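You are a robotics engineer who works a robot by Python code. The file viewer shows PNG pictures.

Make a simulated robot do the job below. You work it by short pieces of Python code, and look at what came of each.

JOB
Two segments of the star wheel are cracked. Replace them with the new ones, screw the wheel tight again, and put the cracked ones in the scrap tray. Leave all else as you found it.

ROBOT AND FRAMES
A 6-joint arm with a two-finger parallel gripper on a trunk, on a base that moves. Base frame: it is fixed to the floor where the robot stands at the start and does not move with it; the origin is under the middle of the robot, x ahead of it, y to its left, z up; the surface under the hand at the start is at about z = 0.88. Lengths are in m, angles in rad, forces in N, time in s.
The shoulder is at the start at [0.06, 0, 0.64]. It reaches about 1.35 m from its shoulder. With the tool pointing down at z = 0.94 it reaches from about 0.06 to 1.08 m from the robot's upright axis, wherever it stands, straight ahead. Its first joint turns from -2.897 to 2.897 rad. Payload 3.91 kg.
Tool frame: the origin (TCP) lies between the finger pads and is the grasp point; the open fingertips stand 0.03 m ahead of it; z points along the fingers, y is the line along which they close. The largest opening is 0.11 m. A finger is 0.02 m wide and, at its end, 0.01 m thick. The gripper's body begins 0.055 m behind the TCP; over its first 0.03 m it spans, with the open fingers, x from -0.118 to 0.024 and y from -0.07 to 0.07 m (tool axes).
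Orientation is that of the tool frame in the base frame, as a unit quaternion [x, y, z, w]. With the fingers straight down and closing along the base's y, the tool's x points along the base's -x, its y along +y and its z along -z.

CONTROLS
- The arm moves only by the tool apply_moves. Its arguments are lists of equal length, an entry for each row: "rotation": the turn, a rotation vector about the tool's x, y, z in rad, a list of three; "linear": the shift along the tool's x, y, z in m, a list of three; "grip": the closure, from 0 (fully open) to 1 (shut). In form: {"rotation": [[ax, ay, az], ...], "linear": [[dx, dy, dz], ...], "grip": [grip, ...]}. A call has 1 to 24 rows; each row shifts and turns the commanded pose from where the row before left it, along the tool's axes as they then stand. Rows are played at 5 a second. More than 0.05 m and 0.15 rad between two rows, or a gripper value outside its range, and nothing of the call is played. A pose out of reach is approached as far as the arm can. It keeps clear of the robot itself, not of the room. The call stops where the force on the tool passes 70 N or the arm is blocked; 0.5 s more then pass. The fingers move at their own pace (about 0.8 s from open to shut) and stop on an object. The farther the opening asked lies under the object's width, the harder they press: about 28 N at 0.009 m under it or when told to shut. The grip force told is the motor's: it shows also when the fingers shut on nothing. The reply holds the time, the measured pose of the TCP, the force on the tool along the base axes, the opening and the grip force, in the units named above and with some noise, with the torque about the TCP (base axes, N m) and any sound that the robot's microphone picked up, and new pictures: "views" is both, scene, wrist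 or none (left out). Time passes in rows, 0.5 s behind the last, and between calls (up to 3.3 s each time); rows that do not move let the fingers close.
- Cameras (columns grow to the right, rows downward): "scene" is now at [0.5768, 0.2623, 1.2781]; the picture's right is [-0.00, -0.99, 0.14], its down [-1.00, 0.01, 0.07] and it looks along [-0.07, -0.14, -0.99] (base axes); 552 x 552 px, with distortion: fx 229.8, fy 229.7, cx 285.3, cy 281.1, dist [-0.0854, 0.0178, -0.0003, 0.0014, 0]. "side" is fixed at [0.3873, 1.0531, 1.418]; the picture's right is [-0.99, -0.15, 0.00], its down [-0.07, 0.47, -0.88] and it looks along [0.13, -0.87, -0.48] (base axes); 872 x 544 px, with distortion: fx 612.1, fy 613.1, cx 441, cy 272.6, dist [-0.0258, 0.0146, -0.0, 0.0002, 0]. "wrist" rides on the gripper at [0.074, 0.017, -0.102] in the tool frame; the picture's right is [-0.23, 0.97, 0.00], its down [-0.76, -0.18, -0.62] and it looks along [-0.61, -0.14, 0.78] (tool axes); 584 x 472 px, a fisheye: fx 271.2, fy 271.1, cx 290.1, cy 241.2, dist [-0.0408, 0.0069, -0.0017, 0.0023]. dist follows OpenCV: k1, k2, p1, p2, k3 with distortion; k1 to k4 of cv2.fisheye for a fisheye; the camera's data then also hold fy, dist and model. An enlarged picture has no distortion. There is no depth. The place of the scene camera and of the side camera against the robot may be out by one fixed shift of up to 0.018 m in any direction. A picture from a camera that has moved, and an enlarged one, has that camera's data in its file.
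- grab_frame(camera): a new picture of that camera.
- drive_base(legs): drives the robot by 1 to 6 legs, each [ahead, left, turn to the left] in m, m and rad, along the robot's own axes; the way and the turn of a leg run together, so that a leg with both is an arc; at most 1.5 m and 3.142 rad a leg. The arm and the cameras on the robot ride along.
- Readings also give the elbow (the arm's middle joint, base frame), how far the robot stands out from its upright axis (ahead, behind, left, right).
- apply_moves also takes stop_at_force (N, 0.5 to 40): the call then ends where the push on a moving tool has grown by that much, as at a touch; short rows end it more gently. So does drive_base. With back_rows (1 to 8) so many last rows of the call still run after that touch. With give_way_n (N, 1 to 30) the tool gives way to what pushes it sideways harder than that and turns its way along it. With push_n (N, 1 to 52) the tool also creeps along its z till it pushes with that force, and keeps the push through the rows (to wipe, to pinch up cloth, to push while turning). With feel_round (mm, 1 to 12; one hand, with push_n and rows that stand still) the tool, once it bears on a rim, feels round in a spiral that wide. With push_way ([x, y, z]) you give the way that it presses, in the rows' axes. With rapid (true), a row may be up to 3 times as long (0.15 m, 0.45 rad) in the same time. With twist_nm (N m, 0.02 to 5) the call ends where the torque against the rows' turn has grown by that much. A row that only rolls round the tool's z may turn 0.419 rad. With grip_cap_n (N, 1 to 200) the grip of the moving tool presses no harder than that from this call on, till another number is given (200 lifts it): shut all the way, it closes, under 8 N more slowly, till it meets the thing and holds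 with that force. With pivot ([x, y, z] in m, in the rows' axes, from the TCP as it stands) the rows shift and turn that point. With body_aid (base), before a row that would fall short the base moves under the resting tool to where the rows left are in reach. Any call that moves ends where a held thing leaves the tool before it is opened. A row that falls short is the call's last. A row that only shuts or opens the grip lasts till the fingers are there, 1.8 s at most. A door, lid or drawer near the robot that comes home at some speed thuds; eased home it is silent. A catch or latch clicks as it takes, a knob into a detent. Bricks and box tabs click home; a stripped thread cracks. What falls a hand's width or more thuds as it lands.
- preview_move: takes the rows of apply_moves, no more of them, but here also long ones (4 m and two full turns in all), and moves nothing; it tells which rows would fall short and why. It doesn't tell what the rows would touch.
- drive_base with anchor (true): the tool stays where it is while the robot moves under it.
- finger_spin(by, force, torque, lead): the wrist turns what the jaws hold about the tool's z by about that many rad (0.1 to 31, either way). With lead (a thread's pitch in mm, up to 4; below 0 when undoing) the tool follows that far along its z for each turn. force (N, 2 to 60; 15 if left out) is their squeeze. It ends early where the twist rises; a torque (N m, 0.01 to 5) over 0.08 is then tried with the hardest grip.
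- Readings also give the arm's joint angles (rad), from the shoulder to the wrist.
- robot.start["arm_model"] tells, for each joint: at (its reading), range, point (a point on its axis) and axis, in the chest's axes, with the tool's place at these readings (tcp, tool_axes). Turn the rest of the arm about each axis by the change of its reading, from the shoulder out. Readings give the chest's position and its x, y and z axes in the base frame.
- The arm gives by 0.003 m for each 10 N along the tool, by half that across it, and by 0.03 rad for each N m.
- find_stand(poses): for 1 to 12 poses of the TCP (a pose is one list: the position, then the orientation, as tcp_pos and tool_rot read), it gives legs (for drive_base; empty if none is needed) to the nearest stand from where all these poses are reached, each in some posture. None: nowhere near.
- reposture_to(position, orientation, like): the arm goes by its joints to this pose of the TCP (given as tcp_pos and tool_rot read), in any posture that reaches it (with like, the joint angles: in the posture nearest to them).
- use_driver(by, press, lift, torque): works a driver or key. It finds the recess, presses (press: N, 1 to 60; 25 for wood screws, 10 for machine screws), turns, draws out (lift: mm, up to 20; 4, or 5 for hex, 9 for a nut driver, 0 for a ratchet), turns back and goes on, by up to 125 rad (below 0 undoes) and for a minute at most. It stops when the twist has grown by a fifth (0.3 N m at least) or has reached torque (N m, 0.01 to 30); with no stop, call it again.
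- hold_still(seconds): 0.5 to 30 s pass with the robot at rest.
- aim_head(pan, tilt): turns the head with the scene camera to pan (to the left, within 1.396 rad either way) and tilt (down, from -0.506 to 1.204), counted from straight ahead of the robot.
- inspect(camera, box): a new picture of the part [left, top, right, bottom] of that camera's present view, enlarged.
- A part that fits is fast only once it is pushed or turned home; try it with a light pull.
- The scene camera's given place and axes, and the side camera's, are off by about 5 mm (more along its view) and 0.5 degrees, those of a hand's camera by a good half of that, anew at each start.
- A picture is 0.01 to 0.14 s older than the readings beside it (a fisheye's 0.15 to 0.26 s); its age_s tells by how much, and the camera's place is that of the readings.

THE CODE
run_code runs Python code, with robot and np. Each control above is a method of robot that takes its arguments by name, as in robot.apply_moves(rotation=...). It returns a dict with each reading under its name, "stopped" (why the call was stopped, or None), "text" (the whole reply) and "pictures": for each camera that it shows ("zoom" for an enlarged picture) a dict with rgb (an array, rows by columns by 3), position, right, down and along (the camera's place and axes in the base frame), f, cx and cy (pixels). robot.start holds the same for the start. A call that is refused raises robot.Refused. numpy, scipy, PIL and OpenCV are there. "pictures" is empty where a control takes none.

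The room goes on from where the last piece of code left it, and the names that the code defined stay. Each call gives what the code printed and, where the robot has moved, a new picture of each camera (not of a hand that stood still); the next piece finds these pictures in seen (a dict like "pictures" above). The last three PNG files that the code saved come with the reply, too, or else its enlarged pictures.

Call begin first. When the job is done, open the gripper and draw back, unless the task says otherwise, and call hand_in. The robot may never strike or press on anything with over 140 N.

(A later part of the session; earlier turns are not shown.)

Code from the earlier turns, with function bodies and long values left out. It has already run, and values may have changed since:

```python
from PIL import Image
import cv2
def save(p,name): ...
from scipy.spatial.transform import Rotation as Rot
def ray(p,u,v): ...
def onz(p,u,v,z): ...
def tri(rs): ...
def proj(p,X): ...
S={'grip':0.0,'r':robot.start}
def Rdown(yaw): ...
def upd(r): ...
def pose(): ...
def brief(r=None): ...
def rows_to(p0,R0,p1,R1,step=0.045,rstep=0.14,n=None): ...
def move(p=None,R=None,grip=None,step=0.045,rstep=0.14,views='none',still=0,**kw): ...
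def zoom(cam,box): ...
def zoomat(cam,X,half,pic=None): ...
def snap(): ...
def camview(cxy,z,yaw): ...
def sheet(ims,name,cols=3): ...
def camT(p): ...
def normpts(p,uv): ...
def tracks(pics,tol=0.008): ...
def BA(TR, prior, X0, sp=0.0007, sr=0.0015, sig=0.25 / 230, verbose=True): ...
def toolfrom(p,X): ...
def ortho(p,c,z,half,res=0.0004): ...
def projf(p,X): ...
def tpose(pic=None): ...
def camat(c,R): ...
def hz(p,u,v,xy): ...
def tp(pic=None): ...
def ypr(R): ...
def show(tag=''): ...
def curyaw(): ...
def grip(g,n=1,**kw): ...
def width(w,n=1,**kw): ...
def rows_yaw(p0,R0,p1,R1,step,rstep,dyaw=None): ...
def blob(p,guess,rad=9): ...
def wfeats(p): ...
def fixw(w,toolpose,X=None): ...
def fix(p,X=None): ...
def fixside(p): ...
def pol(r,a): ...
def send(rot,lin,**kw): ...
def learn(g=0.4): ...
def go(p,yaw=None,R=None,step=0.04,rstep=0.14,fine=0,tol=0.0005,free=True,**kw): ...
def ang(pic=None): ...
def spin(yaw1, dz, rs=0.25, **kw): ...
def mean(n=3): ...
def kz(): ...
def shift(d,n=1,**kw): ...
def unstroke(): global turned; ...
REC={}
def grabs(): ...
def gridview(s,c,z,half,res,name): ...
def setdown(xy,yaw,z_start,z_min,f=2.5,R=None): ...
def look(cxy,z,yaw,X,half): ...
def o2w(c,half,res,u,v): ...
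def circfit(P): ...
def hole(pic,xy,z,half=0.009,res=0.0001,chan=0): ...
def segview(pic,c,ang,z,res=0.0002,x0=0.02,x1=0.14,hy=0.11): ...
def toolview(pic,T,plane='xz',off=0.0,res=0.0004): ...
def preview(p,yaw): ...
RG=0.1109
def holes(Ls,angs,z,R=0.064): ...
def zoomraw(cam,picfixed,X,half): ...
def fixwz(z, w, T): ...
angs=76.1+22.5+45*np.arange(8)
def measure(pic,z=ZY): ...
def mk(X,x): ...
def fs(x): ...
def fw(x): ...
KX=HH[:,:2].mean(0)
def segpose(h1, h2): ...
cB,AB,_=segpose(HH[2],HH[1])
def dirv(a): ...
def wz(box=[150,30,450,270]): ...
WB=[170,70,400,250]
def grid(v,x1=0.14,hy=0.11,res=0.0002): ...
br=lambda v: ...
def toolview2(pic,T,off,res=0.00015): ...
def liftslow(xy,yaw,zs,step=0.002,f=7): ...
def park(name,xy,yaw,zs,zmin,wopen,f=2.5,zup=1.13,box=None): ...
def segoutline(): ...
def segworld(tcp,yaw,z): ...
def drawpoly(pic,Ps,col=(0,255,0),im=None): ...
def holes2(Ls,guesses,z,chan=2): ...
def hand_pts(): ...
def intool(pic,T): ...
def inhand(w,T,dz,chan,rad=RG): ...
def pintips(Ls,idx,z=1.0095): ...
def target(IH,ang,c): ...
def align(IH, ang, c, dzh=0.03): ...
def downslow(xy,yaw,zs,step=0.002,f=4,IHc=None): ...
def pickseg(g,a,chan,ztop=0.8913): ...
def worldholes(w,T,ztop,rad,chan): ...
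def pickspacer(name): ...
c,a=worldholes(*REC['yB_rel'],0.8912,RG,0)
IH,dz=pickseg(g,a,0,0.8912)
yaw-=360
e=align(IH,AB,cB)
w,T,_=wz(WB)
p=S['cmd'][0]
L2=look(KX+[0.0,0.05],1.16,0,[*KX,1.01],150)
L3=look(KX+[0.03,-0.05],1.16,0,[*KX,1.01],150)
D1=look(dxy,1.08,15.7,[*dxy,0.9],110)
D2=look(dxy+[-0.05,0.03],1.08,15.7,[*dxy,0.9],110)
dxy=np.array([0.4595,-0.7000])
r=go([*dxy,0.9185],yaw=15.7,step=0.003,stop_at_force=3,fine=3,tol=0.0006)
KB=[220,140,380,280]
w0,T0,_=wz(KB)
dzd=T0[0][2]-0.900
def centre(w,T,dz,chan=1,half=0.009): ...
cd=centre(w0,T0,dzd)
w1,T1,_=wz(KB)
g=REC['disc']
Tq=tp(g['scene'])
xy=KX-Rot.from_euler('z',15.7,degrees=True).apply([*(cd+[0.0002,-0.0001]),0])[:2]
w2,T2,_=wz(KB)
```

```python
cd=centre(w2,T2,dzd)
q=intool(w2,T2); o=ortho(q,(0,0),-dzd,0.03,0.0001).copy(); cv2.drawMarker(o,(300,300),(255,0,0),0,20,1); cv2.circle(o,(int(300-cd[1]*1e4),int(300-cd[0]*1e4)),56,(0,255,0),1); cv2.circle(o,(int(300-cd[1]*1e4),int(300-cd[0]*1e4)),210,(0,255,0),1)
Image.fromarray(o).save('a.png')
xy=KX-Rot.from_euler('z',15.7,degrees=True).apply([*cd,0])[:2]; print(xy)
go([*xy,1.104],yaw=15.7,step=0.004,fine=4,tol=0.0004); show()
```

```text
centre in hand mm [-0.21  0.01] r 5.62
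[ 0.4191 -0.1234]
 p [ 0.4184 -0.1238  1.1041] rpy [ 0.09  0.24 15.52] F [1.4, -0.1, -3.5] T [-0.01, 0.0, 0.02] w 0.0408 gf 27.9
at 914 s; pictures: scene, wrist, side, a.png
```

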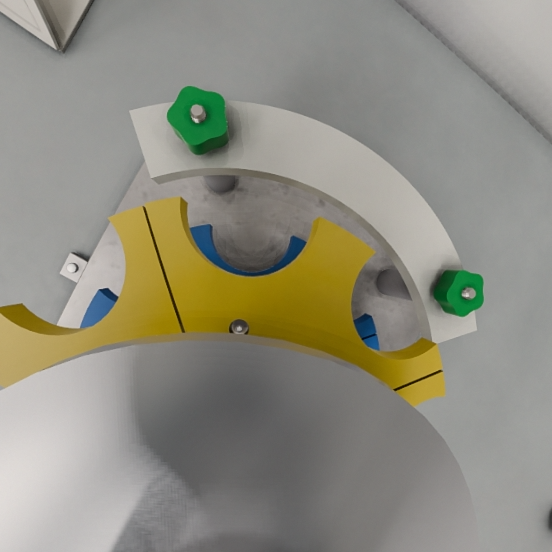

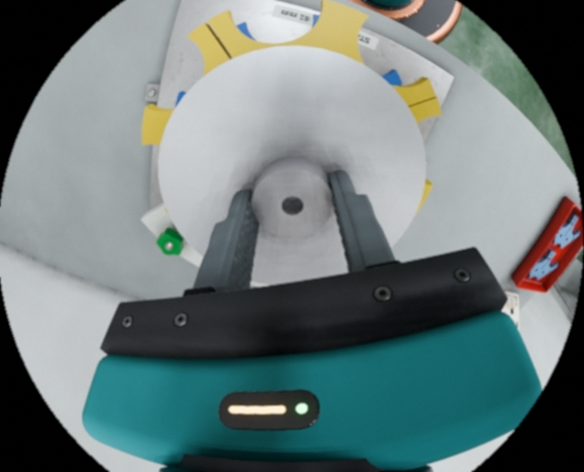

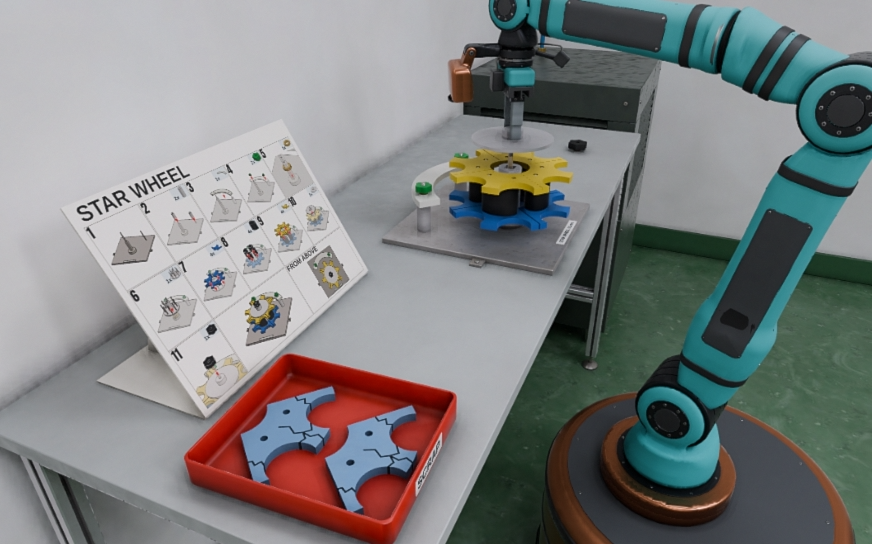

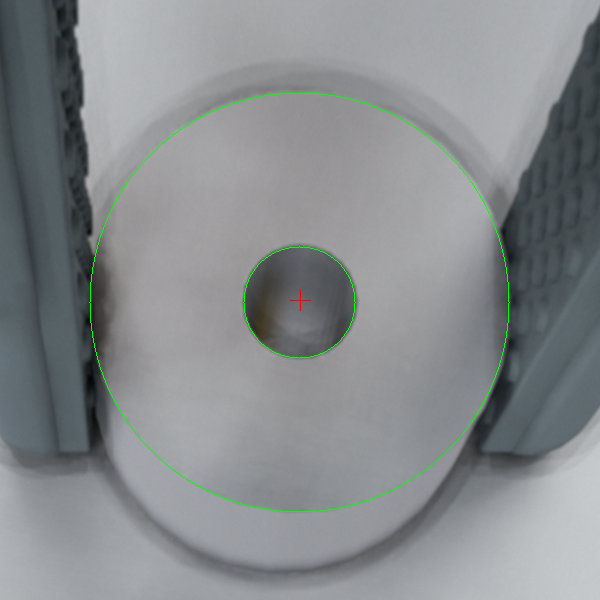

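```python
ok=downslow(xy,15.7,[1.094,1.085],step=0.001,f=4)
if ok: ok=downslow(xy,15.7,[1.057],step=0.002,f=5)
if ok: ok=downslow(xy,15.7,[1.043],step=0.001,f=5)
print('expected',T0[0][2]+0.1317)
w,T,_=wz(KB); save(w,'a.png'); save(zoom('side',[440,120,580,215]),'b.png')
```

```text
p [ 0.4195 -0.1237  1.0944] rpy [ 0.1  -0.2  16.02] F [-0.1, -0.8, -4.7] T [-0.04, 0.0, -0.04] w 0.0408 gf 28.2  
 p [ 0.4196 -0.124   1.0852] rpy [ 0.13 -0.2  16.02] F [0.0, -0.1, -3.7] T [0.01, -0.01, 0.03] w 0.0408 gf 27.7  
 p [ 0.419  -0.1239  1.0727] rpy [ 0.12 -0.2  16.02] F [-0.5, -0.1, -3.1] T [0.0, -0.02, 0.0] w 0.0408 gf 27.8 stopped in row 9: the force on the tool changed by as much as was asked; the commanded pose now lies on the row's line, as far along as the tool got 
expected 1.0503082227234488
at 921 s; pictures: scene, wrist, side, a.png, b.png
```

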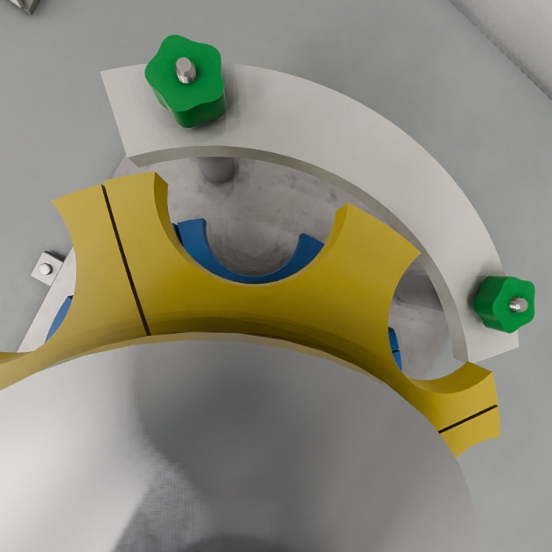

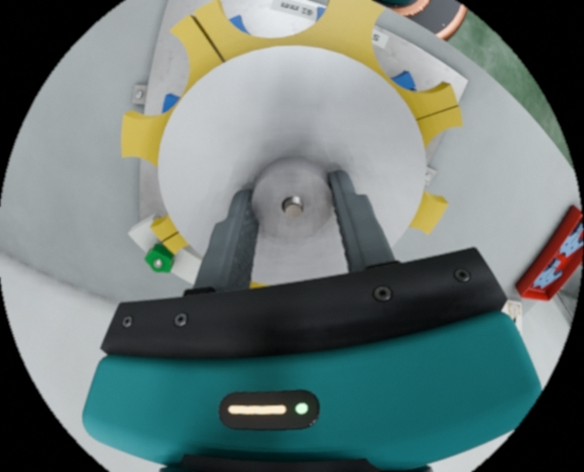

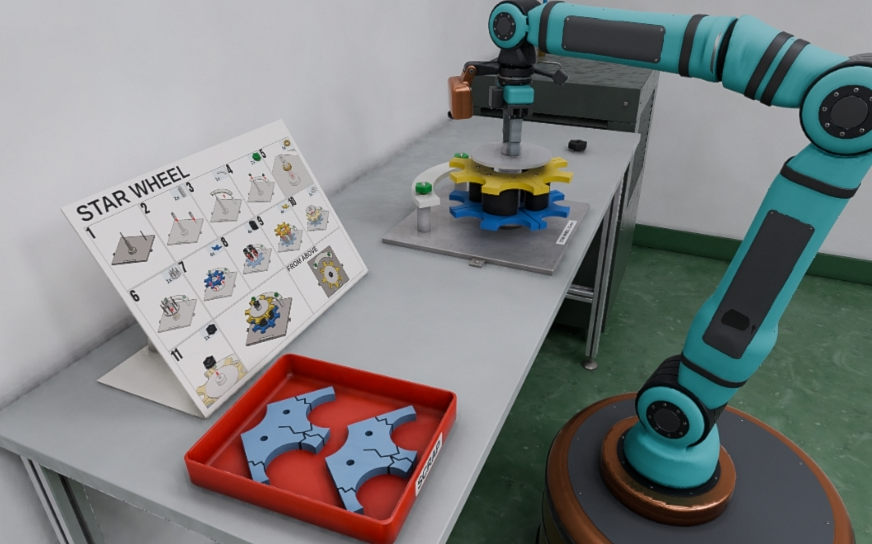

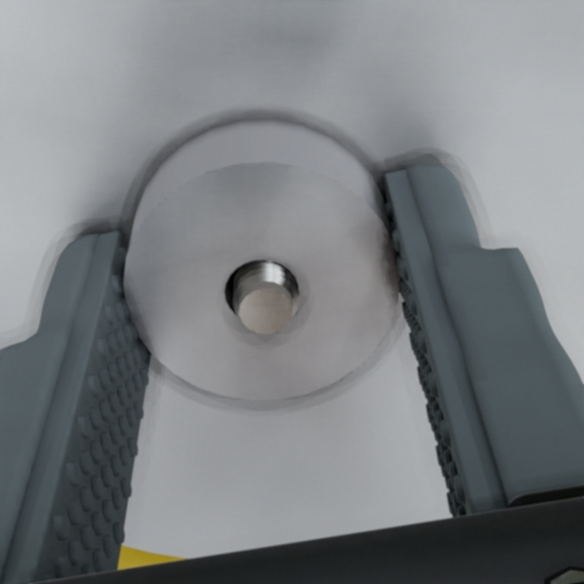

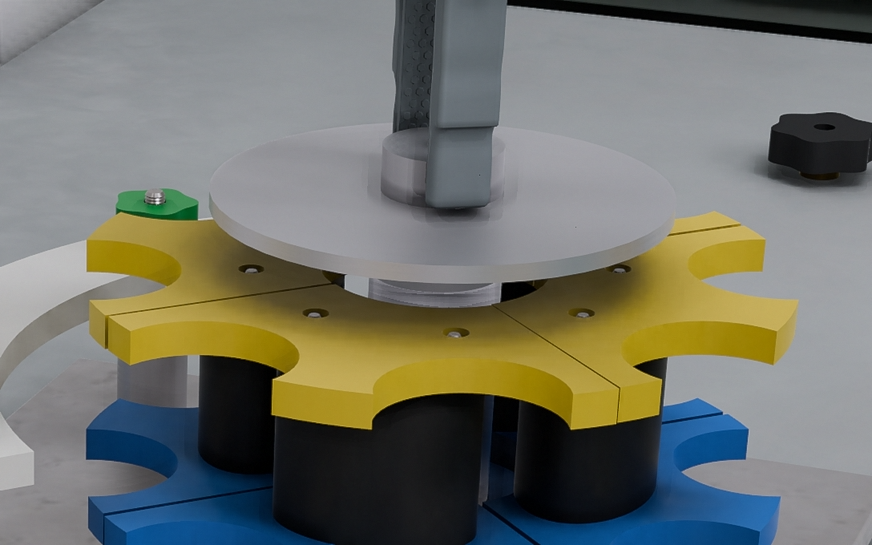

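```python
for att in range(4):
    go([*xy,1.0755],yaw=15.7,step=0.002,fine=4,tol=0.0004); show('up')
    r=go([*xy,1.064],yaw=15.7,step=0.001,stop_at_force=4,free=False); show('try')
    if not r['stopped']: break
if not r['stopped']:
    ok=downslow(xy,15.7,[1.056,1.043],step=0.001,f=5)
w,T,_=wz(KB); save(w,'a.png'); save(zoom('side',[440,120,580,215]),'b.png')
```

```text
up p [ 0.4189 -0.1236  1.0754] rpy [-0.13  0.25 15.5 ] F [0.2, -0.3, -3.7] T [0.01, -0.04, -0.02] w 0.0408 gf 28.0  
try p [ 0.4189 -0.1234  1.0636] rpy [-0.09 -0.07 15.85] F [0.9, -0.1, -3.0] T [-0.04, -0.05, -0.01] w 0.0408 gf 27.7  
 p [ 0.4195 -0.1235  1.0552] rpy [-0.04 -0.02 15.85] F [0.1, -0.3, -3.8] T [-0.01, -0.05, -0.02] w 0.0408 gf 28.1  
 p [ 0.419  -0.123   1.0505] rpy [-0.   -0.13 15.82] F [-0.2, -0.2, -2.7] T [0.04, -0.03, -0.01] w 0.0408 gf 28.5 stopped in row 9: the force on the tool changed by as much as was asked; the commanded pose now lies on the row's line, as far along as the tool got
at 931 s; pictures: scene, wrist, side, a.png, b.png
```

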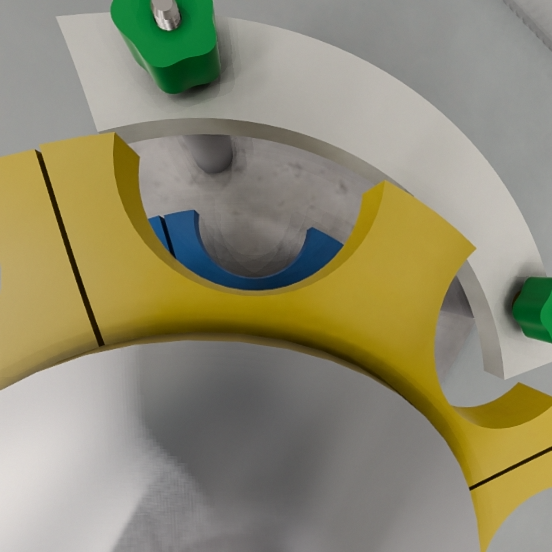

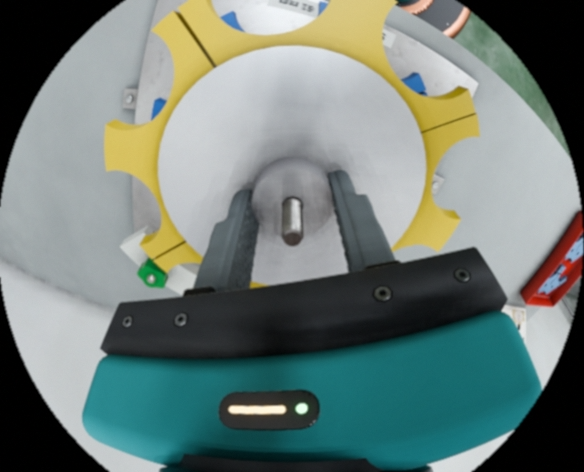

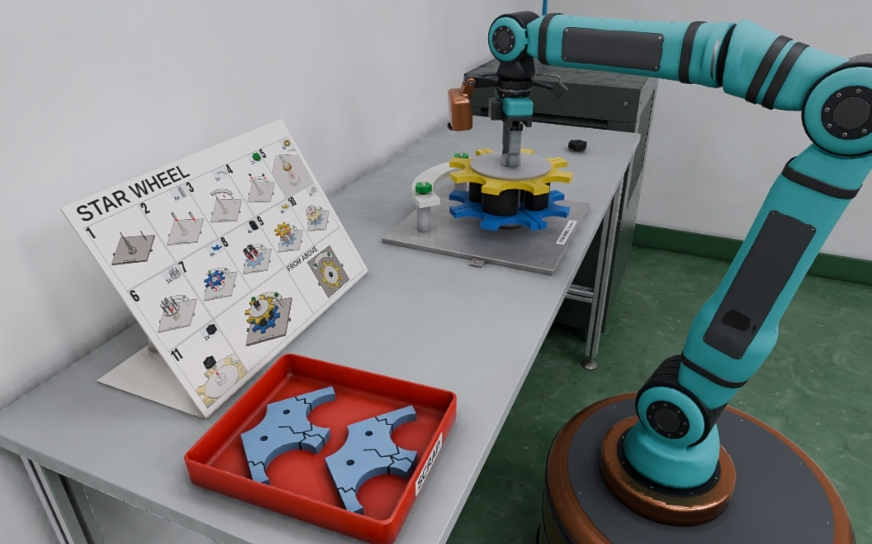

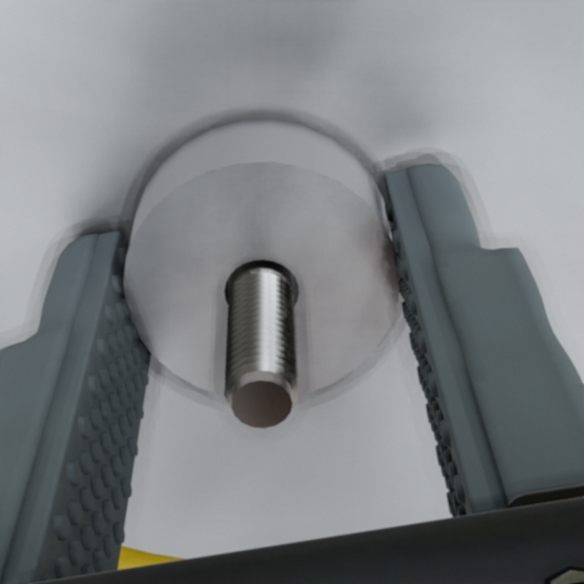

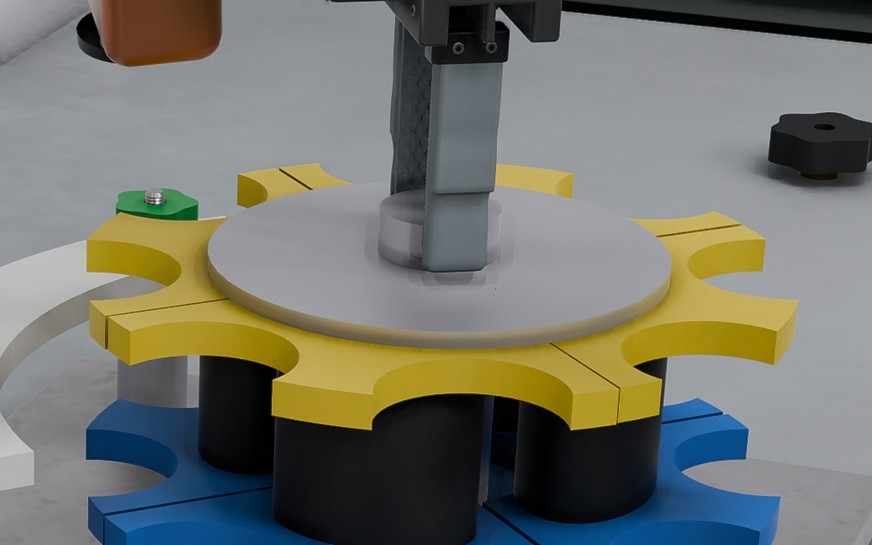

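```python
width(0.047,1); width(0.07,1); show()
p=S['cmd'][0]; r=go([p[0],p[1],1.10],step=0.01,stop_at_force=4); go([p[0],p[1],1.14])
kxy=REC['knob_at'][0][:2]
go([0.25,-0.55,1.14],yaw=15.7)
K1=look(kxy,1.05,15.7,[*kxy,0.903],80)
K2=look(kxy+[0.05,0.02],1.05,15.7,[*kxy,0.903],80)
def knobfit(pic,c,z):
    oo=ortho(pic,c,z,0.035,0.0001); g=oo.astype(float).mean(2); th=(np.median(g[300:400,200:260])+np.median(np.r_[g[0],g[-1]]))/2
    m=(g<th).astype(np.uint8)
    cn=max(cv2.findContours(m,cv2.RETR_EXTERNAL,cv2.CHAIN_APPROX_NONE)[0],key=cv2.contourArea)[:,0].astype(float)
    xy=np.stack([-(cn[:,1]-349.5),-(cn[:,0]-349.5)],1)*0.1
    a=np.arctan2(xy[:,1],xy[:,0]); r=np.hypot(*xy.T)
    A=np.stack([np.ones_like(a),np.cos(a),np.sin(a),np.cos(6*a),np.sin(6*a)],1); k=np.linalg.lstsq(A,r,rcond=None)[0]
    lobe=np.degrees(np.arctan2(k[4],k[3]))/6; print(k,'lobe',lobe); return np.array(c[:2])+k[1:3]/1000,lobe,oo
kc,lobe,oo=knobfit(K1['z'],kxy,0.903); print(kc)
sheet([br(oo),br(ortho(K2['z'],kxy,0.903,0.035,0.0001))],'a.png',2)
```

```text
p [ 0.4189 -0.1232  1.0506] rpy [ 0.06 -0.04 15.81] F [0.2, 0.9, -0.1] T [-0.03, -0.03, 0.01] w 0.0703 gf 0.0  
[26.0528  1.6889 -1.3742 -0.0648  1.2483] lobe 15.49551850164263
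[ 0.2507 -0.682 ]
at 941 s; pictures: scene, wrist, side, a.png
```

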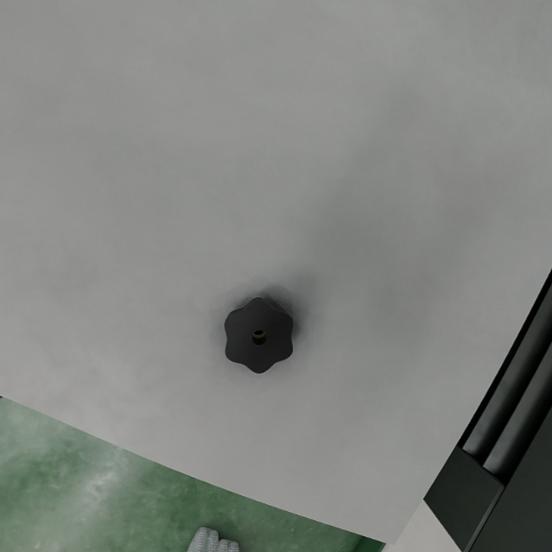

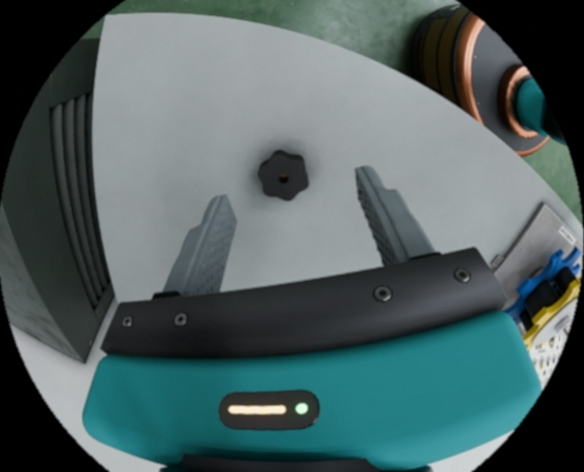

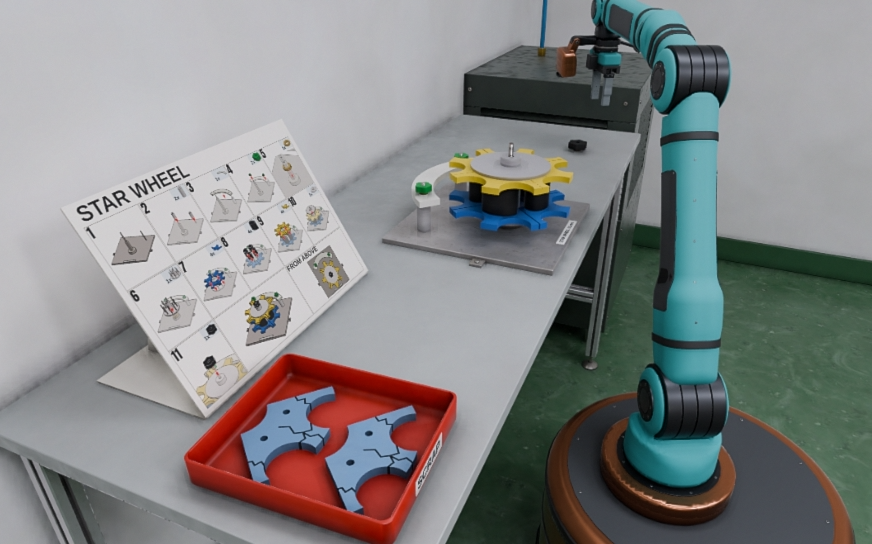

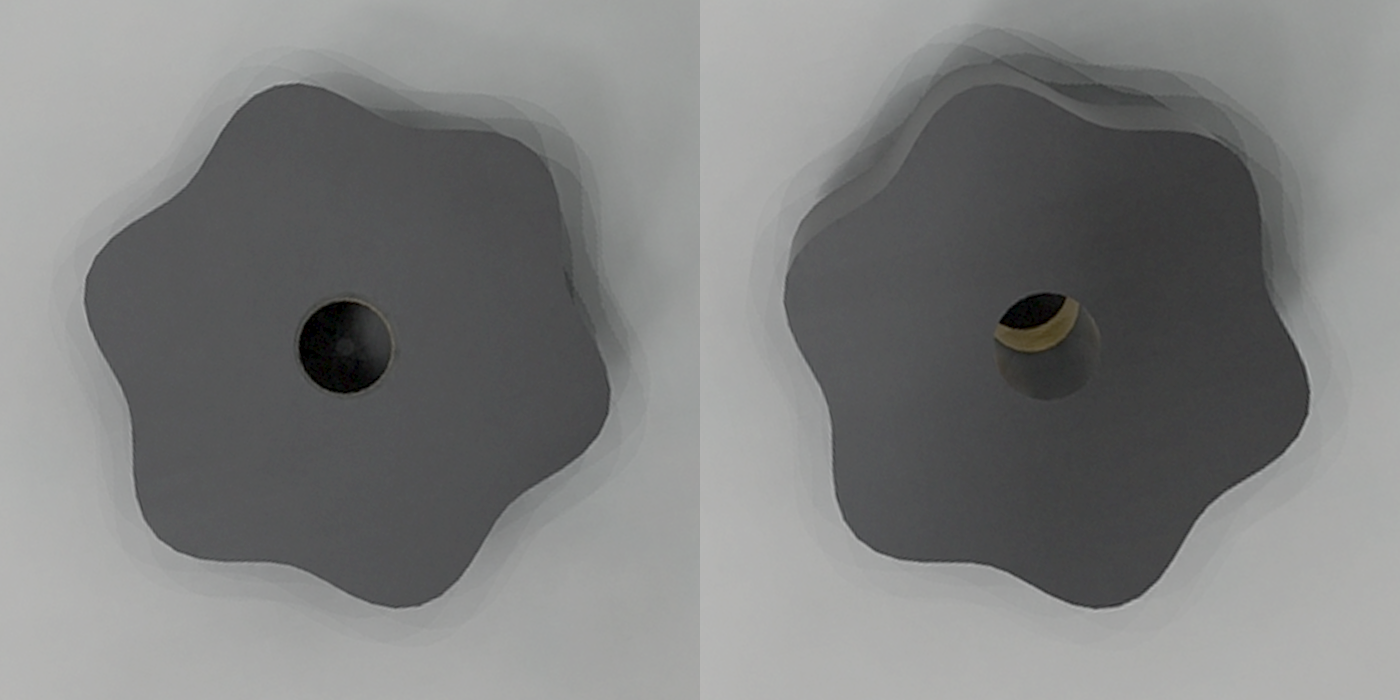

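```python
kc=kxy+[0.00035,0.00035]
go([*kc,1.03],yaw=15.5); go([*kc,0.945],yaw=15.5,step=0.015,stop_at_force=4,fine=2)
r=go([*kc,0.9134],yaw=15.5,step=0.003,stop_at_force=3,fine=4,tol=0.0004); show(); assert not r['stopped']
width(0.058,1); grip(1.0,2); show()
w0,T0,_=wz(KB); dzk=T0[0][2]-0.903
go([*kc,0.93],step=0.003,free=False); go([*kc,1.14],step=0.025)
go([*KX,1.14],yaw=75.5,step=0.03); go([*KX,1.11],step=0.01,fine=2)
w1,T1,_=wz(KB)
g=REC['knob']; Tq=tp(g['scene'])
def mark(w,T,dz):
    o=br(ortho(intool(w,T),(0,0),-dz,0.03,0.0001)).copy(); cv2.drawMarker(o,(300,300),(255,0,0),0,20,1); cv2.circle(o,(300,300),53,(0,255,0),1); cv2.circle(o,(300,300),270,(0,255,0),1); return o
sheet([mark(w0,T0,dzk),mark(w1,T1,dzk),mark(fixw(g['zw'],Tq),Tq,0.9134-0.903)],'a.png',3); print(dzk)
```

```text
p [ 0.2499 -0.6807  0.913 ] rpy [ 0.11  0.13 15.66] F [0.2, 0.1, 0.1] T [-0.05, -0.01, -0.01] w 0.0703 gf 0.1  
 p [ 0.2492 -0.6799  0.9134] rpy [-0.2  -0.01 15.68] F [0.5, -0.3, 0.5] T [0.01, -0.06, 0.01] w 0.0516 gf 28.4  
0.010413020782648608
at 965 s; pictures: scene, wrist, side, a.png
```

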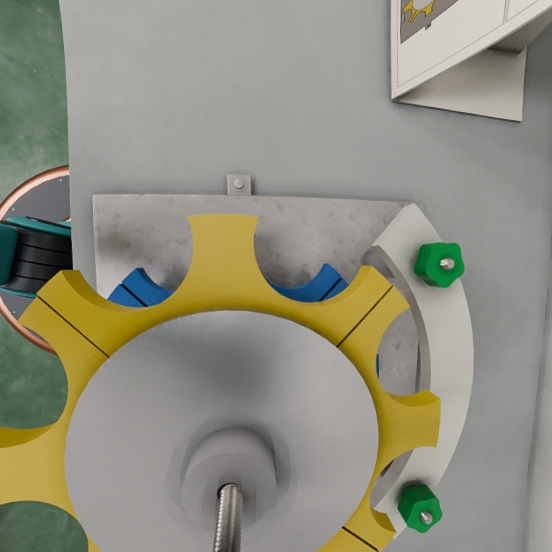

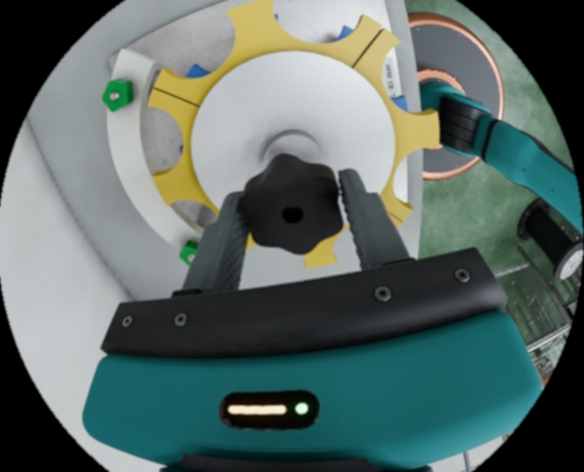

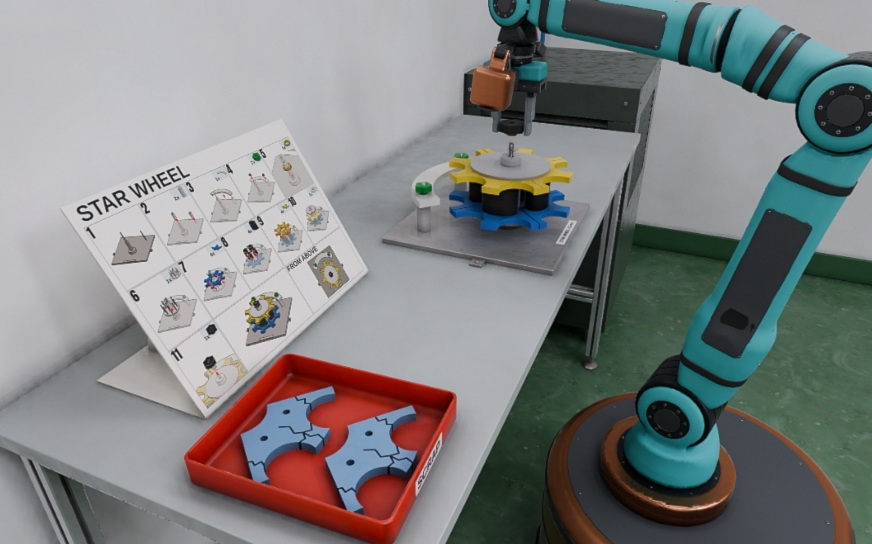

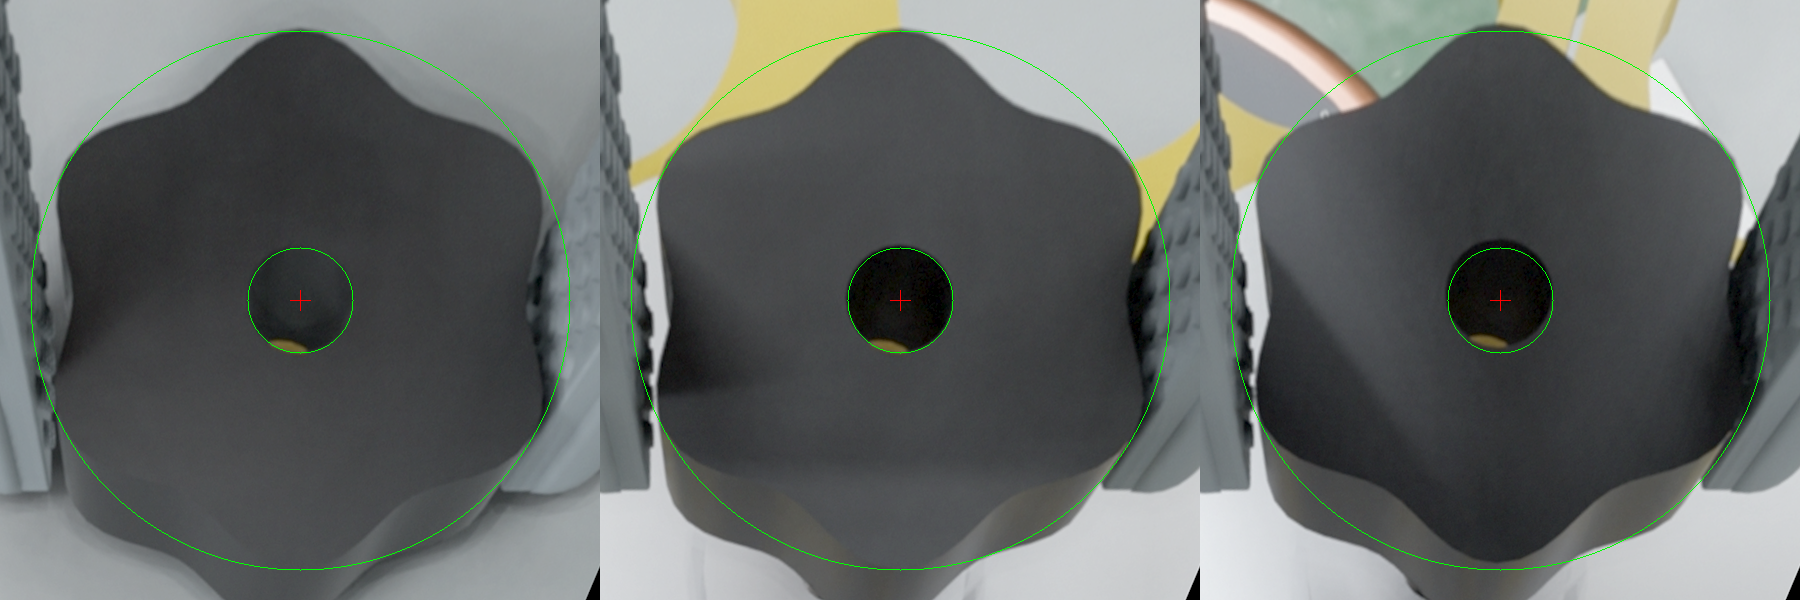

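```python
go([*KX,1.098],yaw=75.5,step=0.004,fine=5,tol=0.0004); show()
ok=downslow(KX,75.5,[1.088,1.078,1.066],step=0.001,f=3.5)
print(S['r']['text'])
save(zoom('side',[480,115,545,170]),'a.png')
```

```text
p [ 0.4191 -0.123   1.0986] rpy [ 0.18 -0.2  75.65] F [0.3, 0.6, -0.3] T [0.04, 0.02, 0.01] w 0.0516 gf 28.5  
 p [ 0.419  -0.1242  1.0889] rpy [-0.05  0.12 75.27] F [0.3, 0.0, -1.0] T [0.02, -0.02, -0.01] w 0.0516 gf 28.2  
 p [ 0.4189 -0.1233  1.0785] rpy [-0.07  0.13 75.27] F [0.2, -0.2, -0.2] T [-0.01, 0.0, -0.02] w 0.0516 gf 27.8  
 p [ 0.4189 -0.1234  1.0732] rpy [-0.1   0.12 75.27] F [-0.9, -0.8, -0.2] T [0.0, 0.0, -0.02] w 0.0516 gf 27.6 stopped in row 8: the force on the tool changed by as much as was asked; the commanded pose now lies on the row's line, as far along as the tool got 
time: 975.3
tcp_pos: [0.4186, -0.1231, 1.0734]
tool_rot: [-0.61, 0.792, -0.001, 0.0]
ft_force: [-0.9, -0.8, -0.2]
torque: [0.0, 0.0, -0.02]
grip_width: 0.0516
grip_force: 27.6
joint angles: [0.539, -0.298, 0.0, 1.845, -0.002, 1.592, -1.854]
elbow: [-0.0514, 0.1577, 1.2223]
joints allow a turn about the tool's z of: [4.712, -1.047]
robot x, y, heading: [0.0003, 0.092, -0.001]
stands out: [0.496, 0.305, 0.305, 0.308]
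chest position: [0.0611, 0.0908, 0.6389]
chest axes: [[1.0, -0.0001, -0.0014], [0.0001, 1.0, 0.0003], [0.0014, -0.0003, 1.0]]
head pan, tilt: [-0.145, 0.07]
stopped in row 8: the force on the tool changed by as much as was asked; the commanded pose now lies on the row's line, as far along as the tool got
at 975 s; pictures: scene, wrist, side, a.png
```

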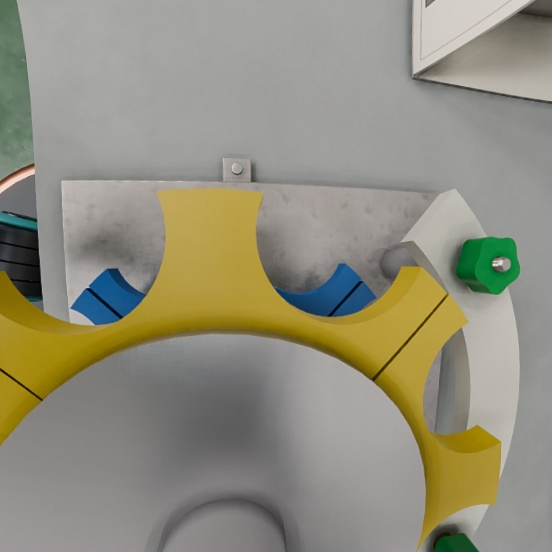

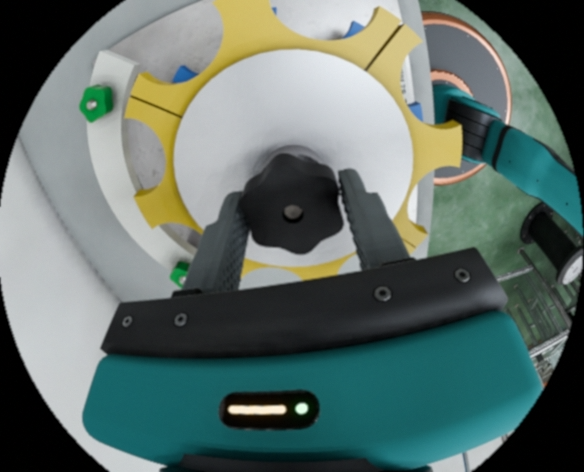

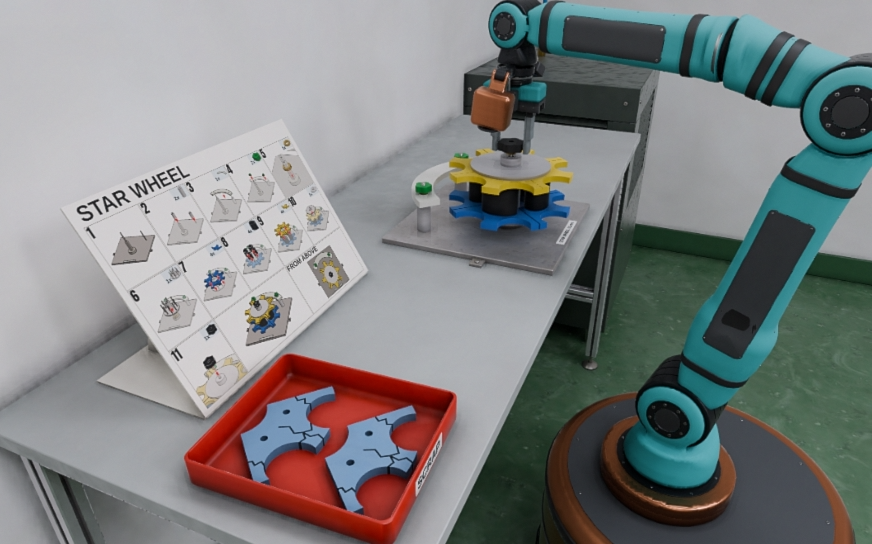

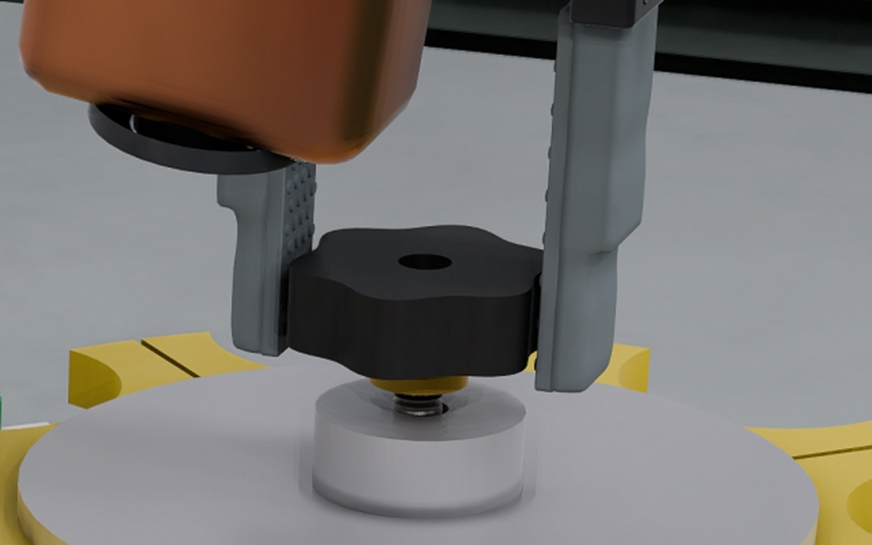

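```python
z0=tp()[0][2]
go([*KX,z0-0.0015],yaw=75.5,free=False); show()
done=0
for y in (15.5,-74.5,-164.5):
    d=np.degrees(curyaw())-y
    r=spin(y,-d/360*0.0015,rs=0.15,twist_nm=0.3); show(str(y))
    if r['stopped']: break
print('sunk mm',(z0-tp()[0][2])*1000)
p1=tp()[0]; shift([0,0,0.004],2); show('pull'); print((tp()[0][2]-p1[2])*1000); shift([0,0,-0.0025],1); show()
```

```text
p [ 0.4189 -0.1234  1.0732] rpy [-0.08  0.12 75.27] F [-3.0, 1.1, 0.9] T [-0.03, 0.02, 0.03] w 0.0516 gf 28.1  
15.5 p [ 0.4187 -0.1235  1.0729] rpy [-0.11  0.13 15.83] F [1.7, -1.1, 3.4] T [-0.02, -0.04, 0.05] w 0.0516 gf 27.8  
-74.5 p [ 0.4186 -0.1233  1.0725] rpy [ -0.12  -0.01 -74.27] F [-0.4, 2.5, 0.2] T [0.03, -0.04, 0.04] w 0.0516 gf 28.0  
-164.5 p [ 0.4189 -0.1232  1.0721] rpy [  -0.05   -0.02 -164.4 ] F [0.8, 1.3, -0.9] T [0.31, 0.09, 0.01] w 0.0516 gf 27.4  
sunk mm 1.0303482195257452
pull p [ 0.4189 -0.1232  1.0722] rpy [  -0.06   -0.04 -164.42] F [-1.2, 2.0, -8.0] T [0.21, 0.03, 0.04] w 0.0516 gf 27.8  
0.060251690778612144
 p [ 0.4189 -0.1232  1.0721] rpy [  -0.04   -0.02 -164.41] F [-0.4, 2.3, -4.9] T [0.22, 0.09, 0.0] w 0.0516 gf 27.7
at 984 s; pictures: scene, wrist, side
```

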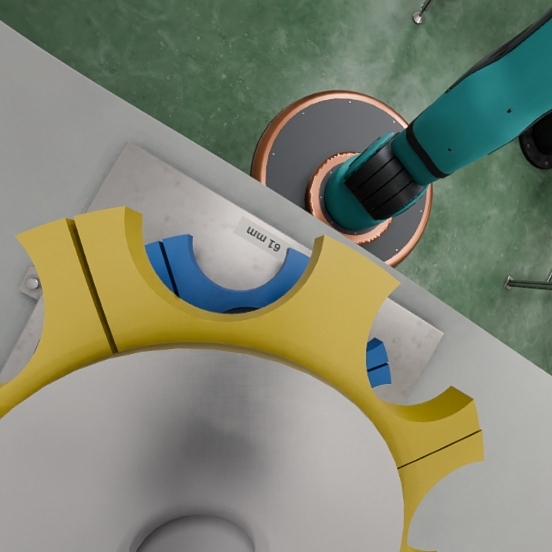

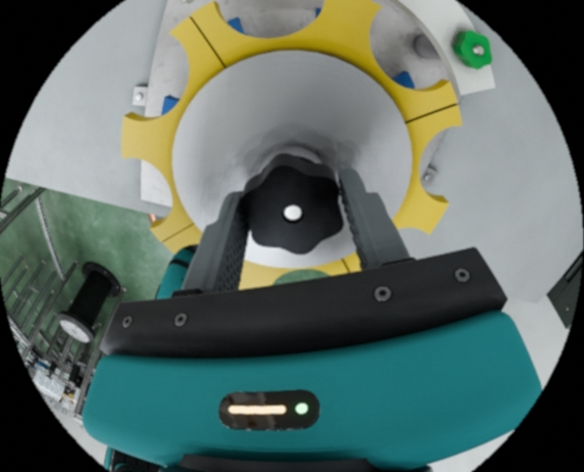

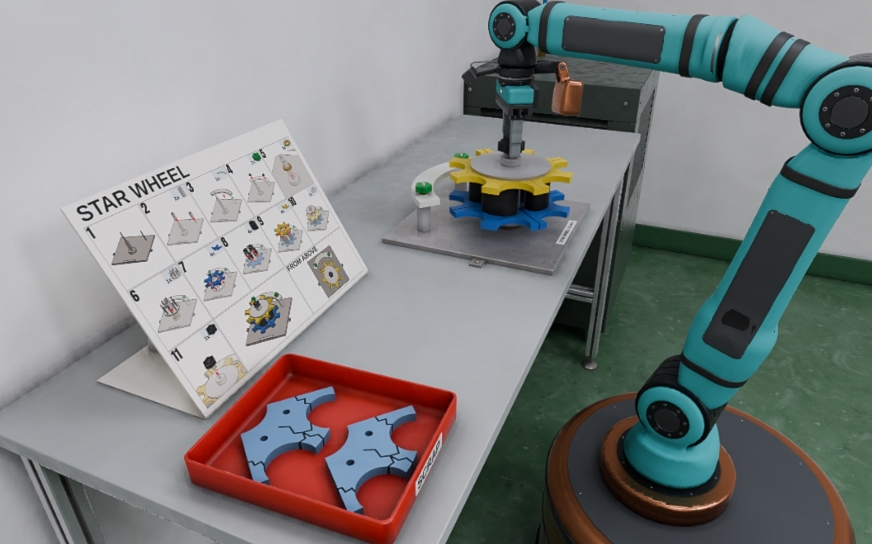

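```python
screwed=240.0
def instroke(deg=240,tw=0.25,rs=0.2):
    global screwed
    width(0.066,1)
    z=z0-screwed/360*0.0015-0.002
    spin(75.5,0,rs=0.4); go([*KX,z],yaw=75.5,fine=2,tol=0.0007)
    grip(1.0,2); p0=tp()[0]; ya=np.degrees(curyaw())
    r=spin(75.5-deg,-deg/360*0.0015,rs=rs,twist_nm=tw)
    d=ya-np.degrees(curyaw()); screwed+=d
    print(round(screwed),'sunk',round((p0[2]-tp()[0][2])*1000,2),'of',round(d/360*1.5,2)); show()
    return r['stopped']
for i in range(5):
    if instroke(): break
save(zoom('side',[485,125,540,175]),'a.png')
```

```text
481 sunk 1.01 of 1.0
 p [ 0.4192 -0.1231  1.0701] rpy [  -0.06   -0.07 -164.87] F [-0.3, 2.6, -1.3] T [0.0, 0.02, 0.04] w 0.0515 gf 27.7  
721 sunk 1.06 of 1.0
 p [ 0.4189 -0.1233  1.0685] rpy [  -0.11    0.   -164.34] F [0.8, 2.9, 0.5] T [0.08, 0.14, 0.07] w 0.0513 gf 28.2  
961 sunk 1.05 of 1.0
 p [ 0.4183 -0.1233  1.0675] rpy [   0.07    0.09 -164.8 ] F [-4.2, -1.5, 0.1] T [0.02, -0.03, 0.06] w 0.0513 gf 27.7  
1201 sunk 1.06 of 1.0
 p [ 0.4185 -0.1233  1.0667] rpy [  -0.06   -0.11 -164.74] F [-3.6, -0.9, 0.0] T [-0.06, 0.01, 0.07] w 0.0517 gf 28.3  
1441 sunk 0.98 of 1.0
 p [ 0.4191 -0.1232  1.0654] rpy [  -0.01    0.13 -164.62] F [2.5, -1.6, -0.3] T [-0.18, -0.2, 0.17] w 0.0517 gf 27.9
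at 1038 s; pictures: scene, wrist, side, a.png
```

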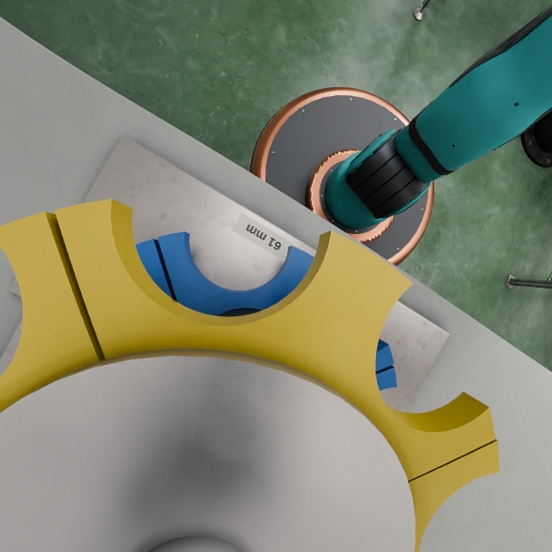

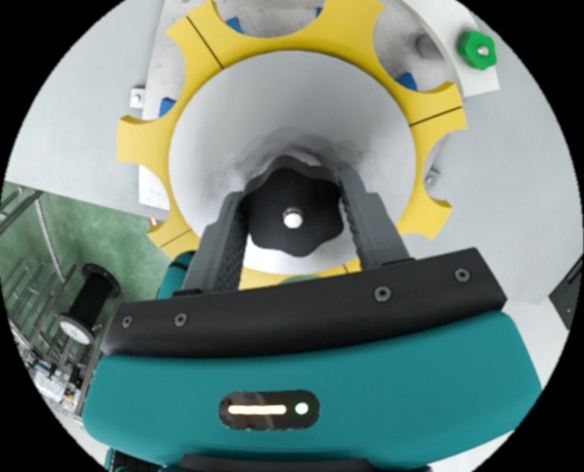

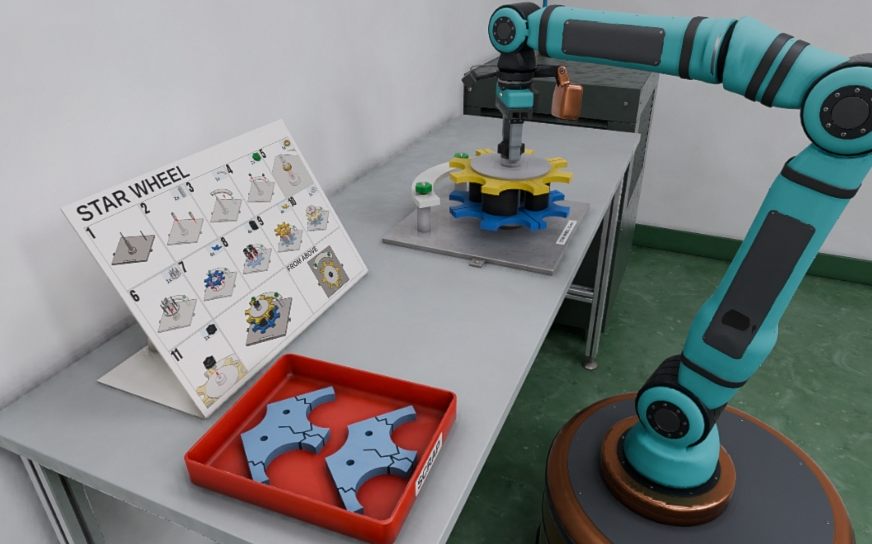

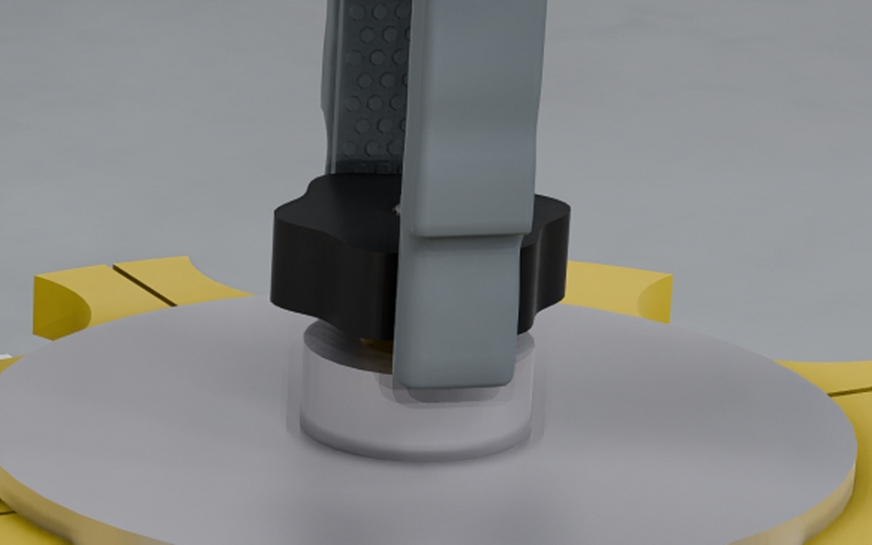

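```python
width(0.066,1); spin(75.5,0,rs=0.4); go([*KX,1.063],yaw=75.5,fine=2,tol=0.0007); grip(1.0,2); show()
ya=ang(); y=75.5
def tz(n=3):
    return np.mean([upd(robot.hold_still(seconds=0.5))['torque'][2] for i in range(n)])
for i in range(20):
    y-=3
    r=spin(y,-3/360*0.0015,rs=0.03,twist_nm=0.3)
    t=S['r']['torque'][2]; print(round(y,1),'turned',round(screwed+ya-ang(),1),'Tz',t,'F',S['r']['ft_force'],'w',S['r']['grip_width'],r['stopped'] or '')
    if r['stopped'] or t>0.4: break
print(S['r']['text'])
```

```text
p [ 0.4189 -0.1234  1.0628] rpy [ 0.03 -0.17 75.59] F [3.7, -2.1, 0.6] T [-0.13, -0.22, 0.08] w 0.0515 gf 28.3  
72.5 turned 1444.2 Tz 0.17 F [-3.9, 0.2, 0.1] w 0.0515 
69.5 turned 1447.1 Tz 0.14 F [-5.9, 1.6, 0.8] w 0.0515 
66.5 turned 1450.0 Tz 0.12 F [-5.3, 1.1, 0.3] w 0.0515 
63.5 turned 1452.9 Tz 0.17 F [-5.7, 1.3, -0.4] w 0.0515 
60.5 turned 1456.1 Tz 0.19 F [-4.9, 1.9, -0.5] w 0.0515 
57.5 turned 1459.0 Tz 0.15 F [-4.6, 2.1, -0.2] w 0.0515 
54.5 turned 1462.3 Tz 0.18 F [-2.7, 1.0, 0.3] w 0.0515 
51.5 turned 1465.0 Tz 0.15 F [-4.8, 1.1, -0.4] w 0.0515 
48.5 turned 1467.9 Tz 0.19 F [-6.8, -2.4, -0.2] w 0.0515 
45.5 turned 1471.1 Tz 0.14 F [-6.4, 1.7, 0.0] w 0.0515 
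42.5 turned 1474.0 Tz 0.17 F [-5.4, 1.8, -0.7] w 0.0515 
39.5 turned 1477.1 Tz 0.18 F [-5.4, 1.3, 0.0] w 0.0515 
36.5 turned 1480.1 Tz 0.15 F [-4.4, -0.9, 0.7] w 0.0515 
33.5 turned 1483.0 Tz 0.19 F [-6.3, 1.4, -0.4] w 0.0515 
30.5 turned 1486.0 Tz 0.21 F [-4.7, -1.0, 0.6] w 0.0515 
27.5 turned 1489.1 Tz 0.21 F [-0.8, 2.1, 0.4] w 0.0515 
24.5 turned 1491.9 Tz 0.2 F [-6.3, 1.6, -0.3] w 0.0515 
21.5 turned 1495.0 Tz 0.2 F [-6.3, 0.2, 0.1] w 0.0515 
18.5 turned 1498.1 Tz 0.21 F [0.7, -1.3, -0.2] w 0.0515 
15.5 turned 1501.1 Tz 0.21 F [-2.8, -3.6, 0.5] w 0.0515 
time: 1061.0
tcp_pos: [0.4181, -0.124, 1.0636]
tool_rot: [-0.139, 0.99, 0.002, -0.003]
ft_force: [-2.8, -3.6, 0.5]
torque: [-0.07, 0.14, 0.21]
grip_width: 0.0515
grip_force: 28.4
joint angles: [0.539, -0.297, 0.0, 1.864, 0.0, 1.58, -0.817]
elbow: [-0.0523, 0.1578, 1.2189]
joints allow a turn about the tool's z of: [3.665, -2.094]
robot x, y, heading: [0.0003, 0.092, -0.001]
stands out: [0.548, 0.305, 0.305, 0.305]
chest position: [0.061, 0.0906, 0.6389]
chest axes: [[1.0, -0.0002, -0.0013], [0.0002, 1.0, 0.0006], [0.0013, -0.0006, 1.0]]
head pan, tilt: [-0.145, 0.07]
at 1061 s; pictures: scene, wrist, side
```

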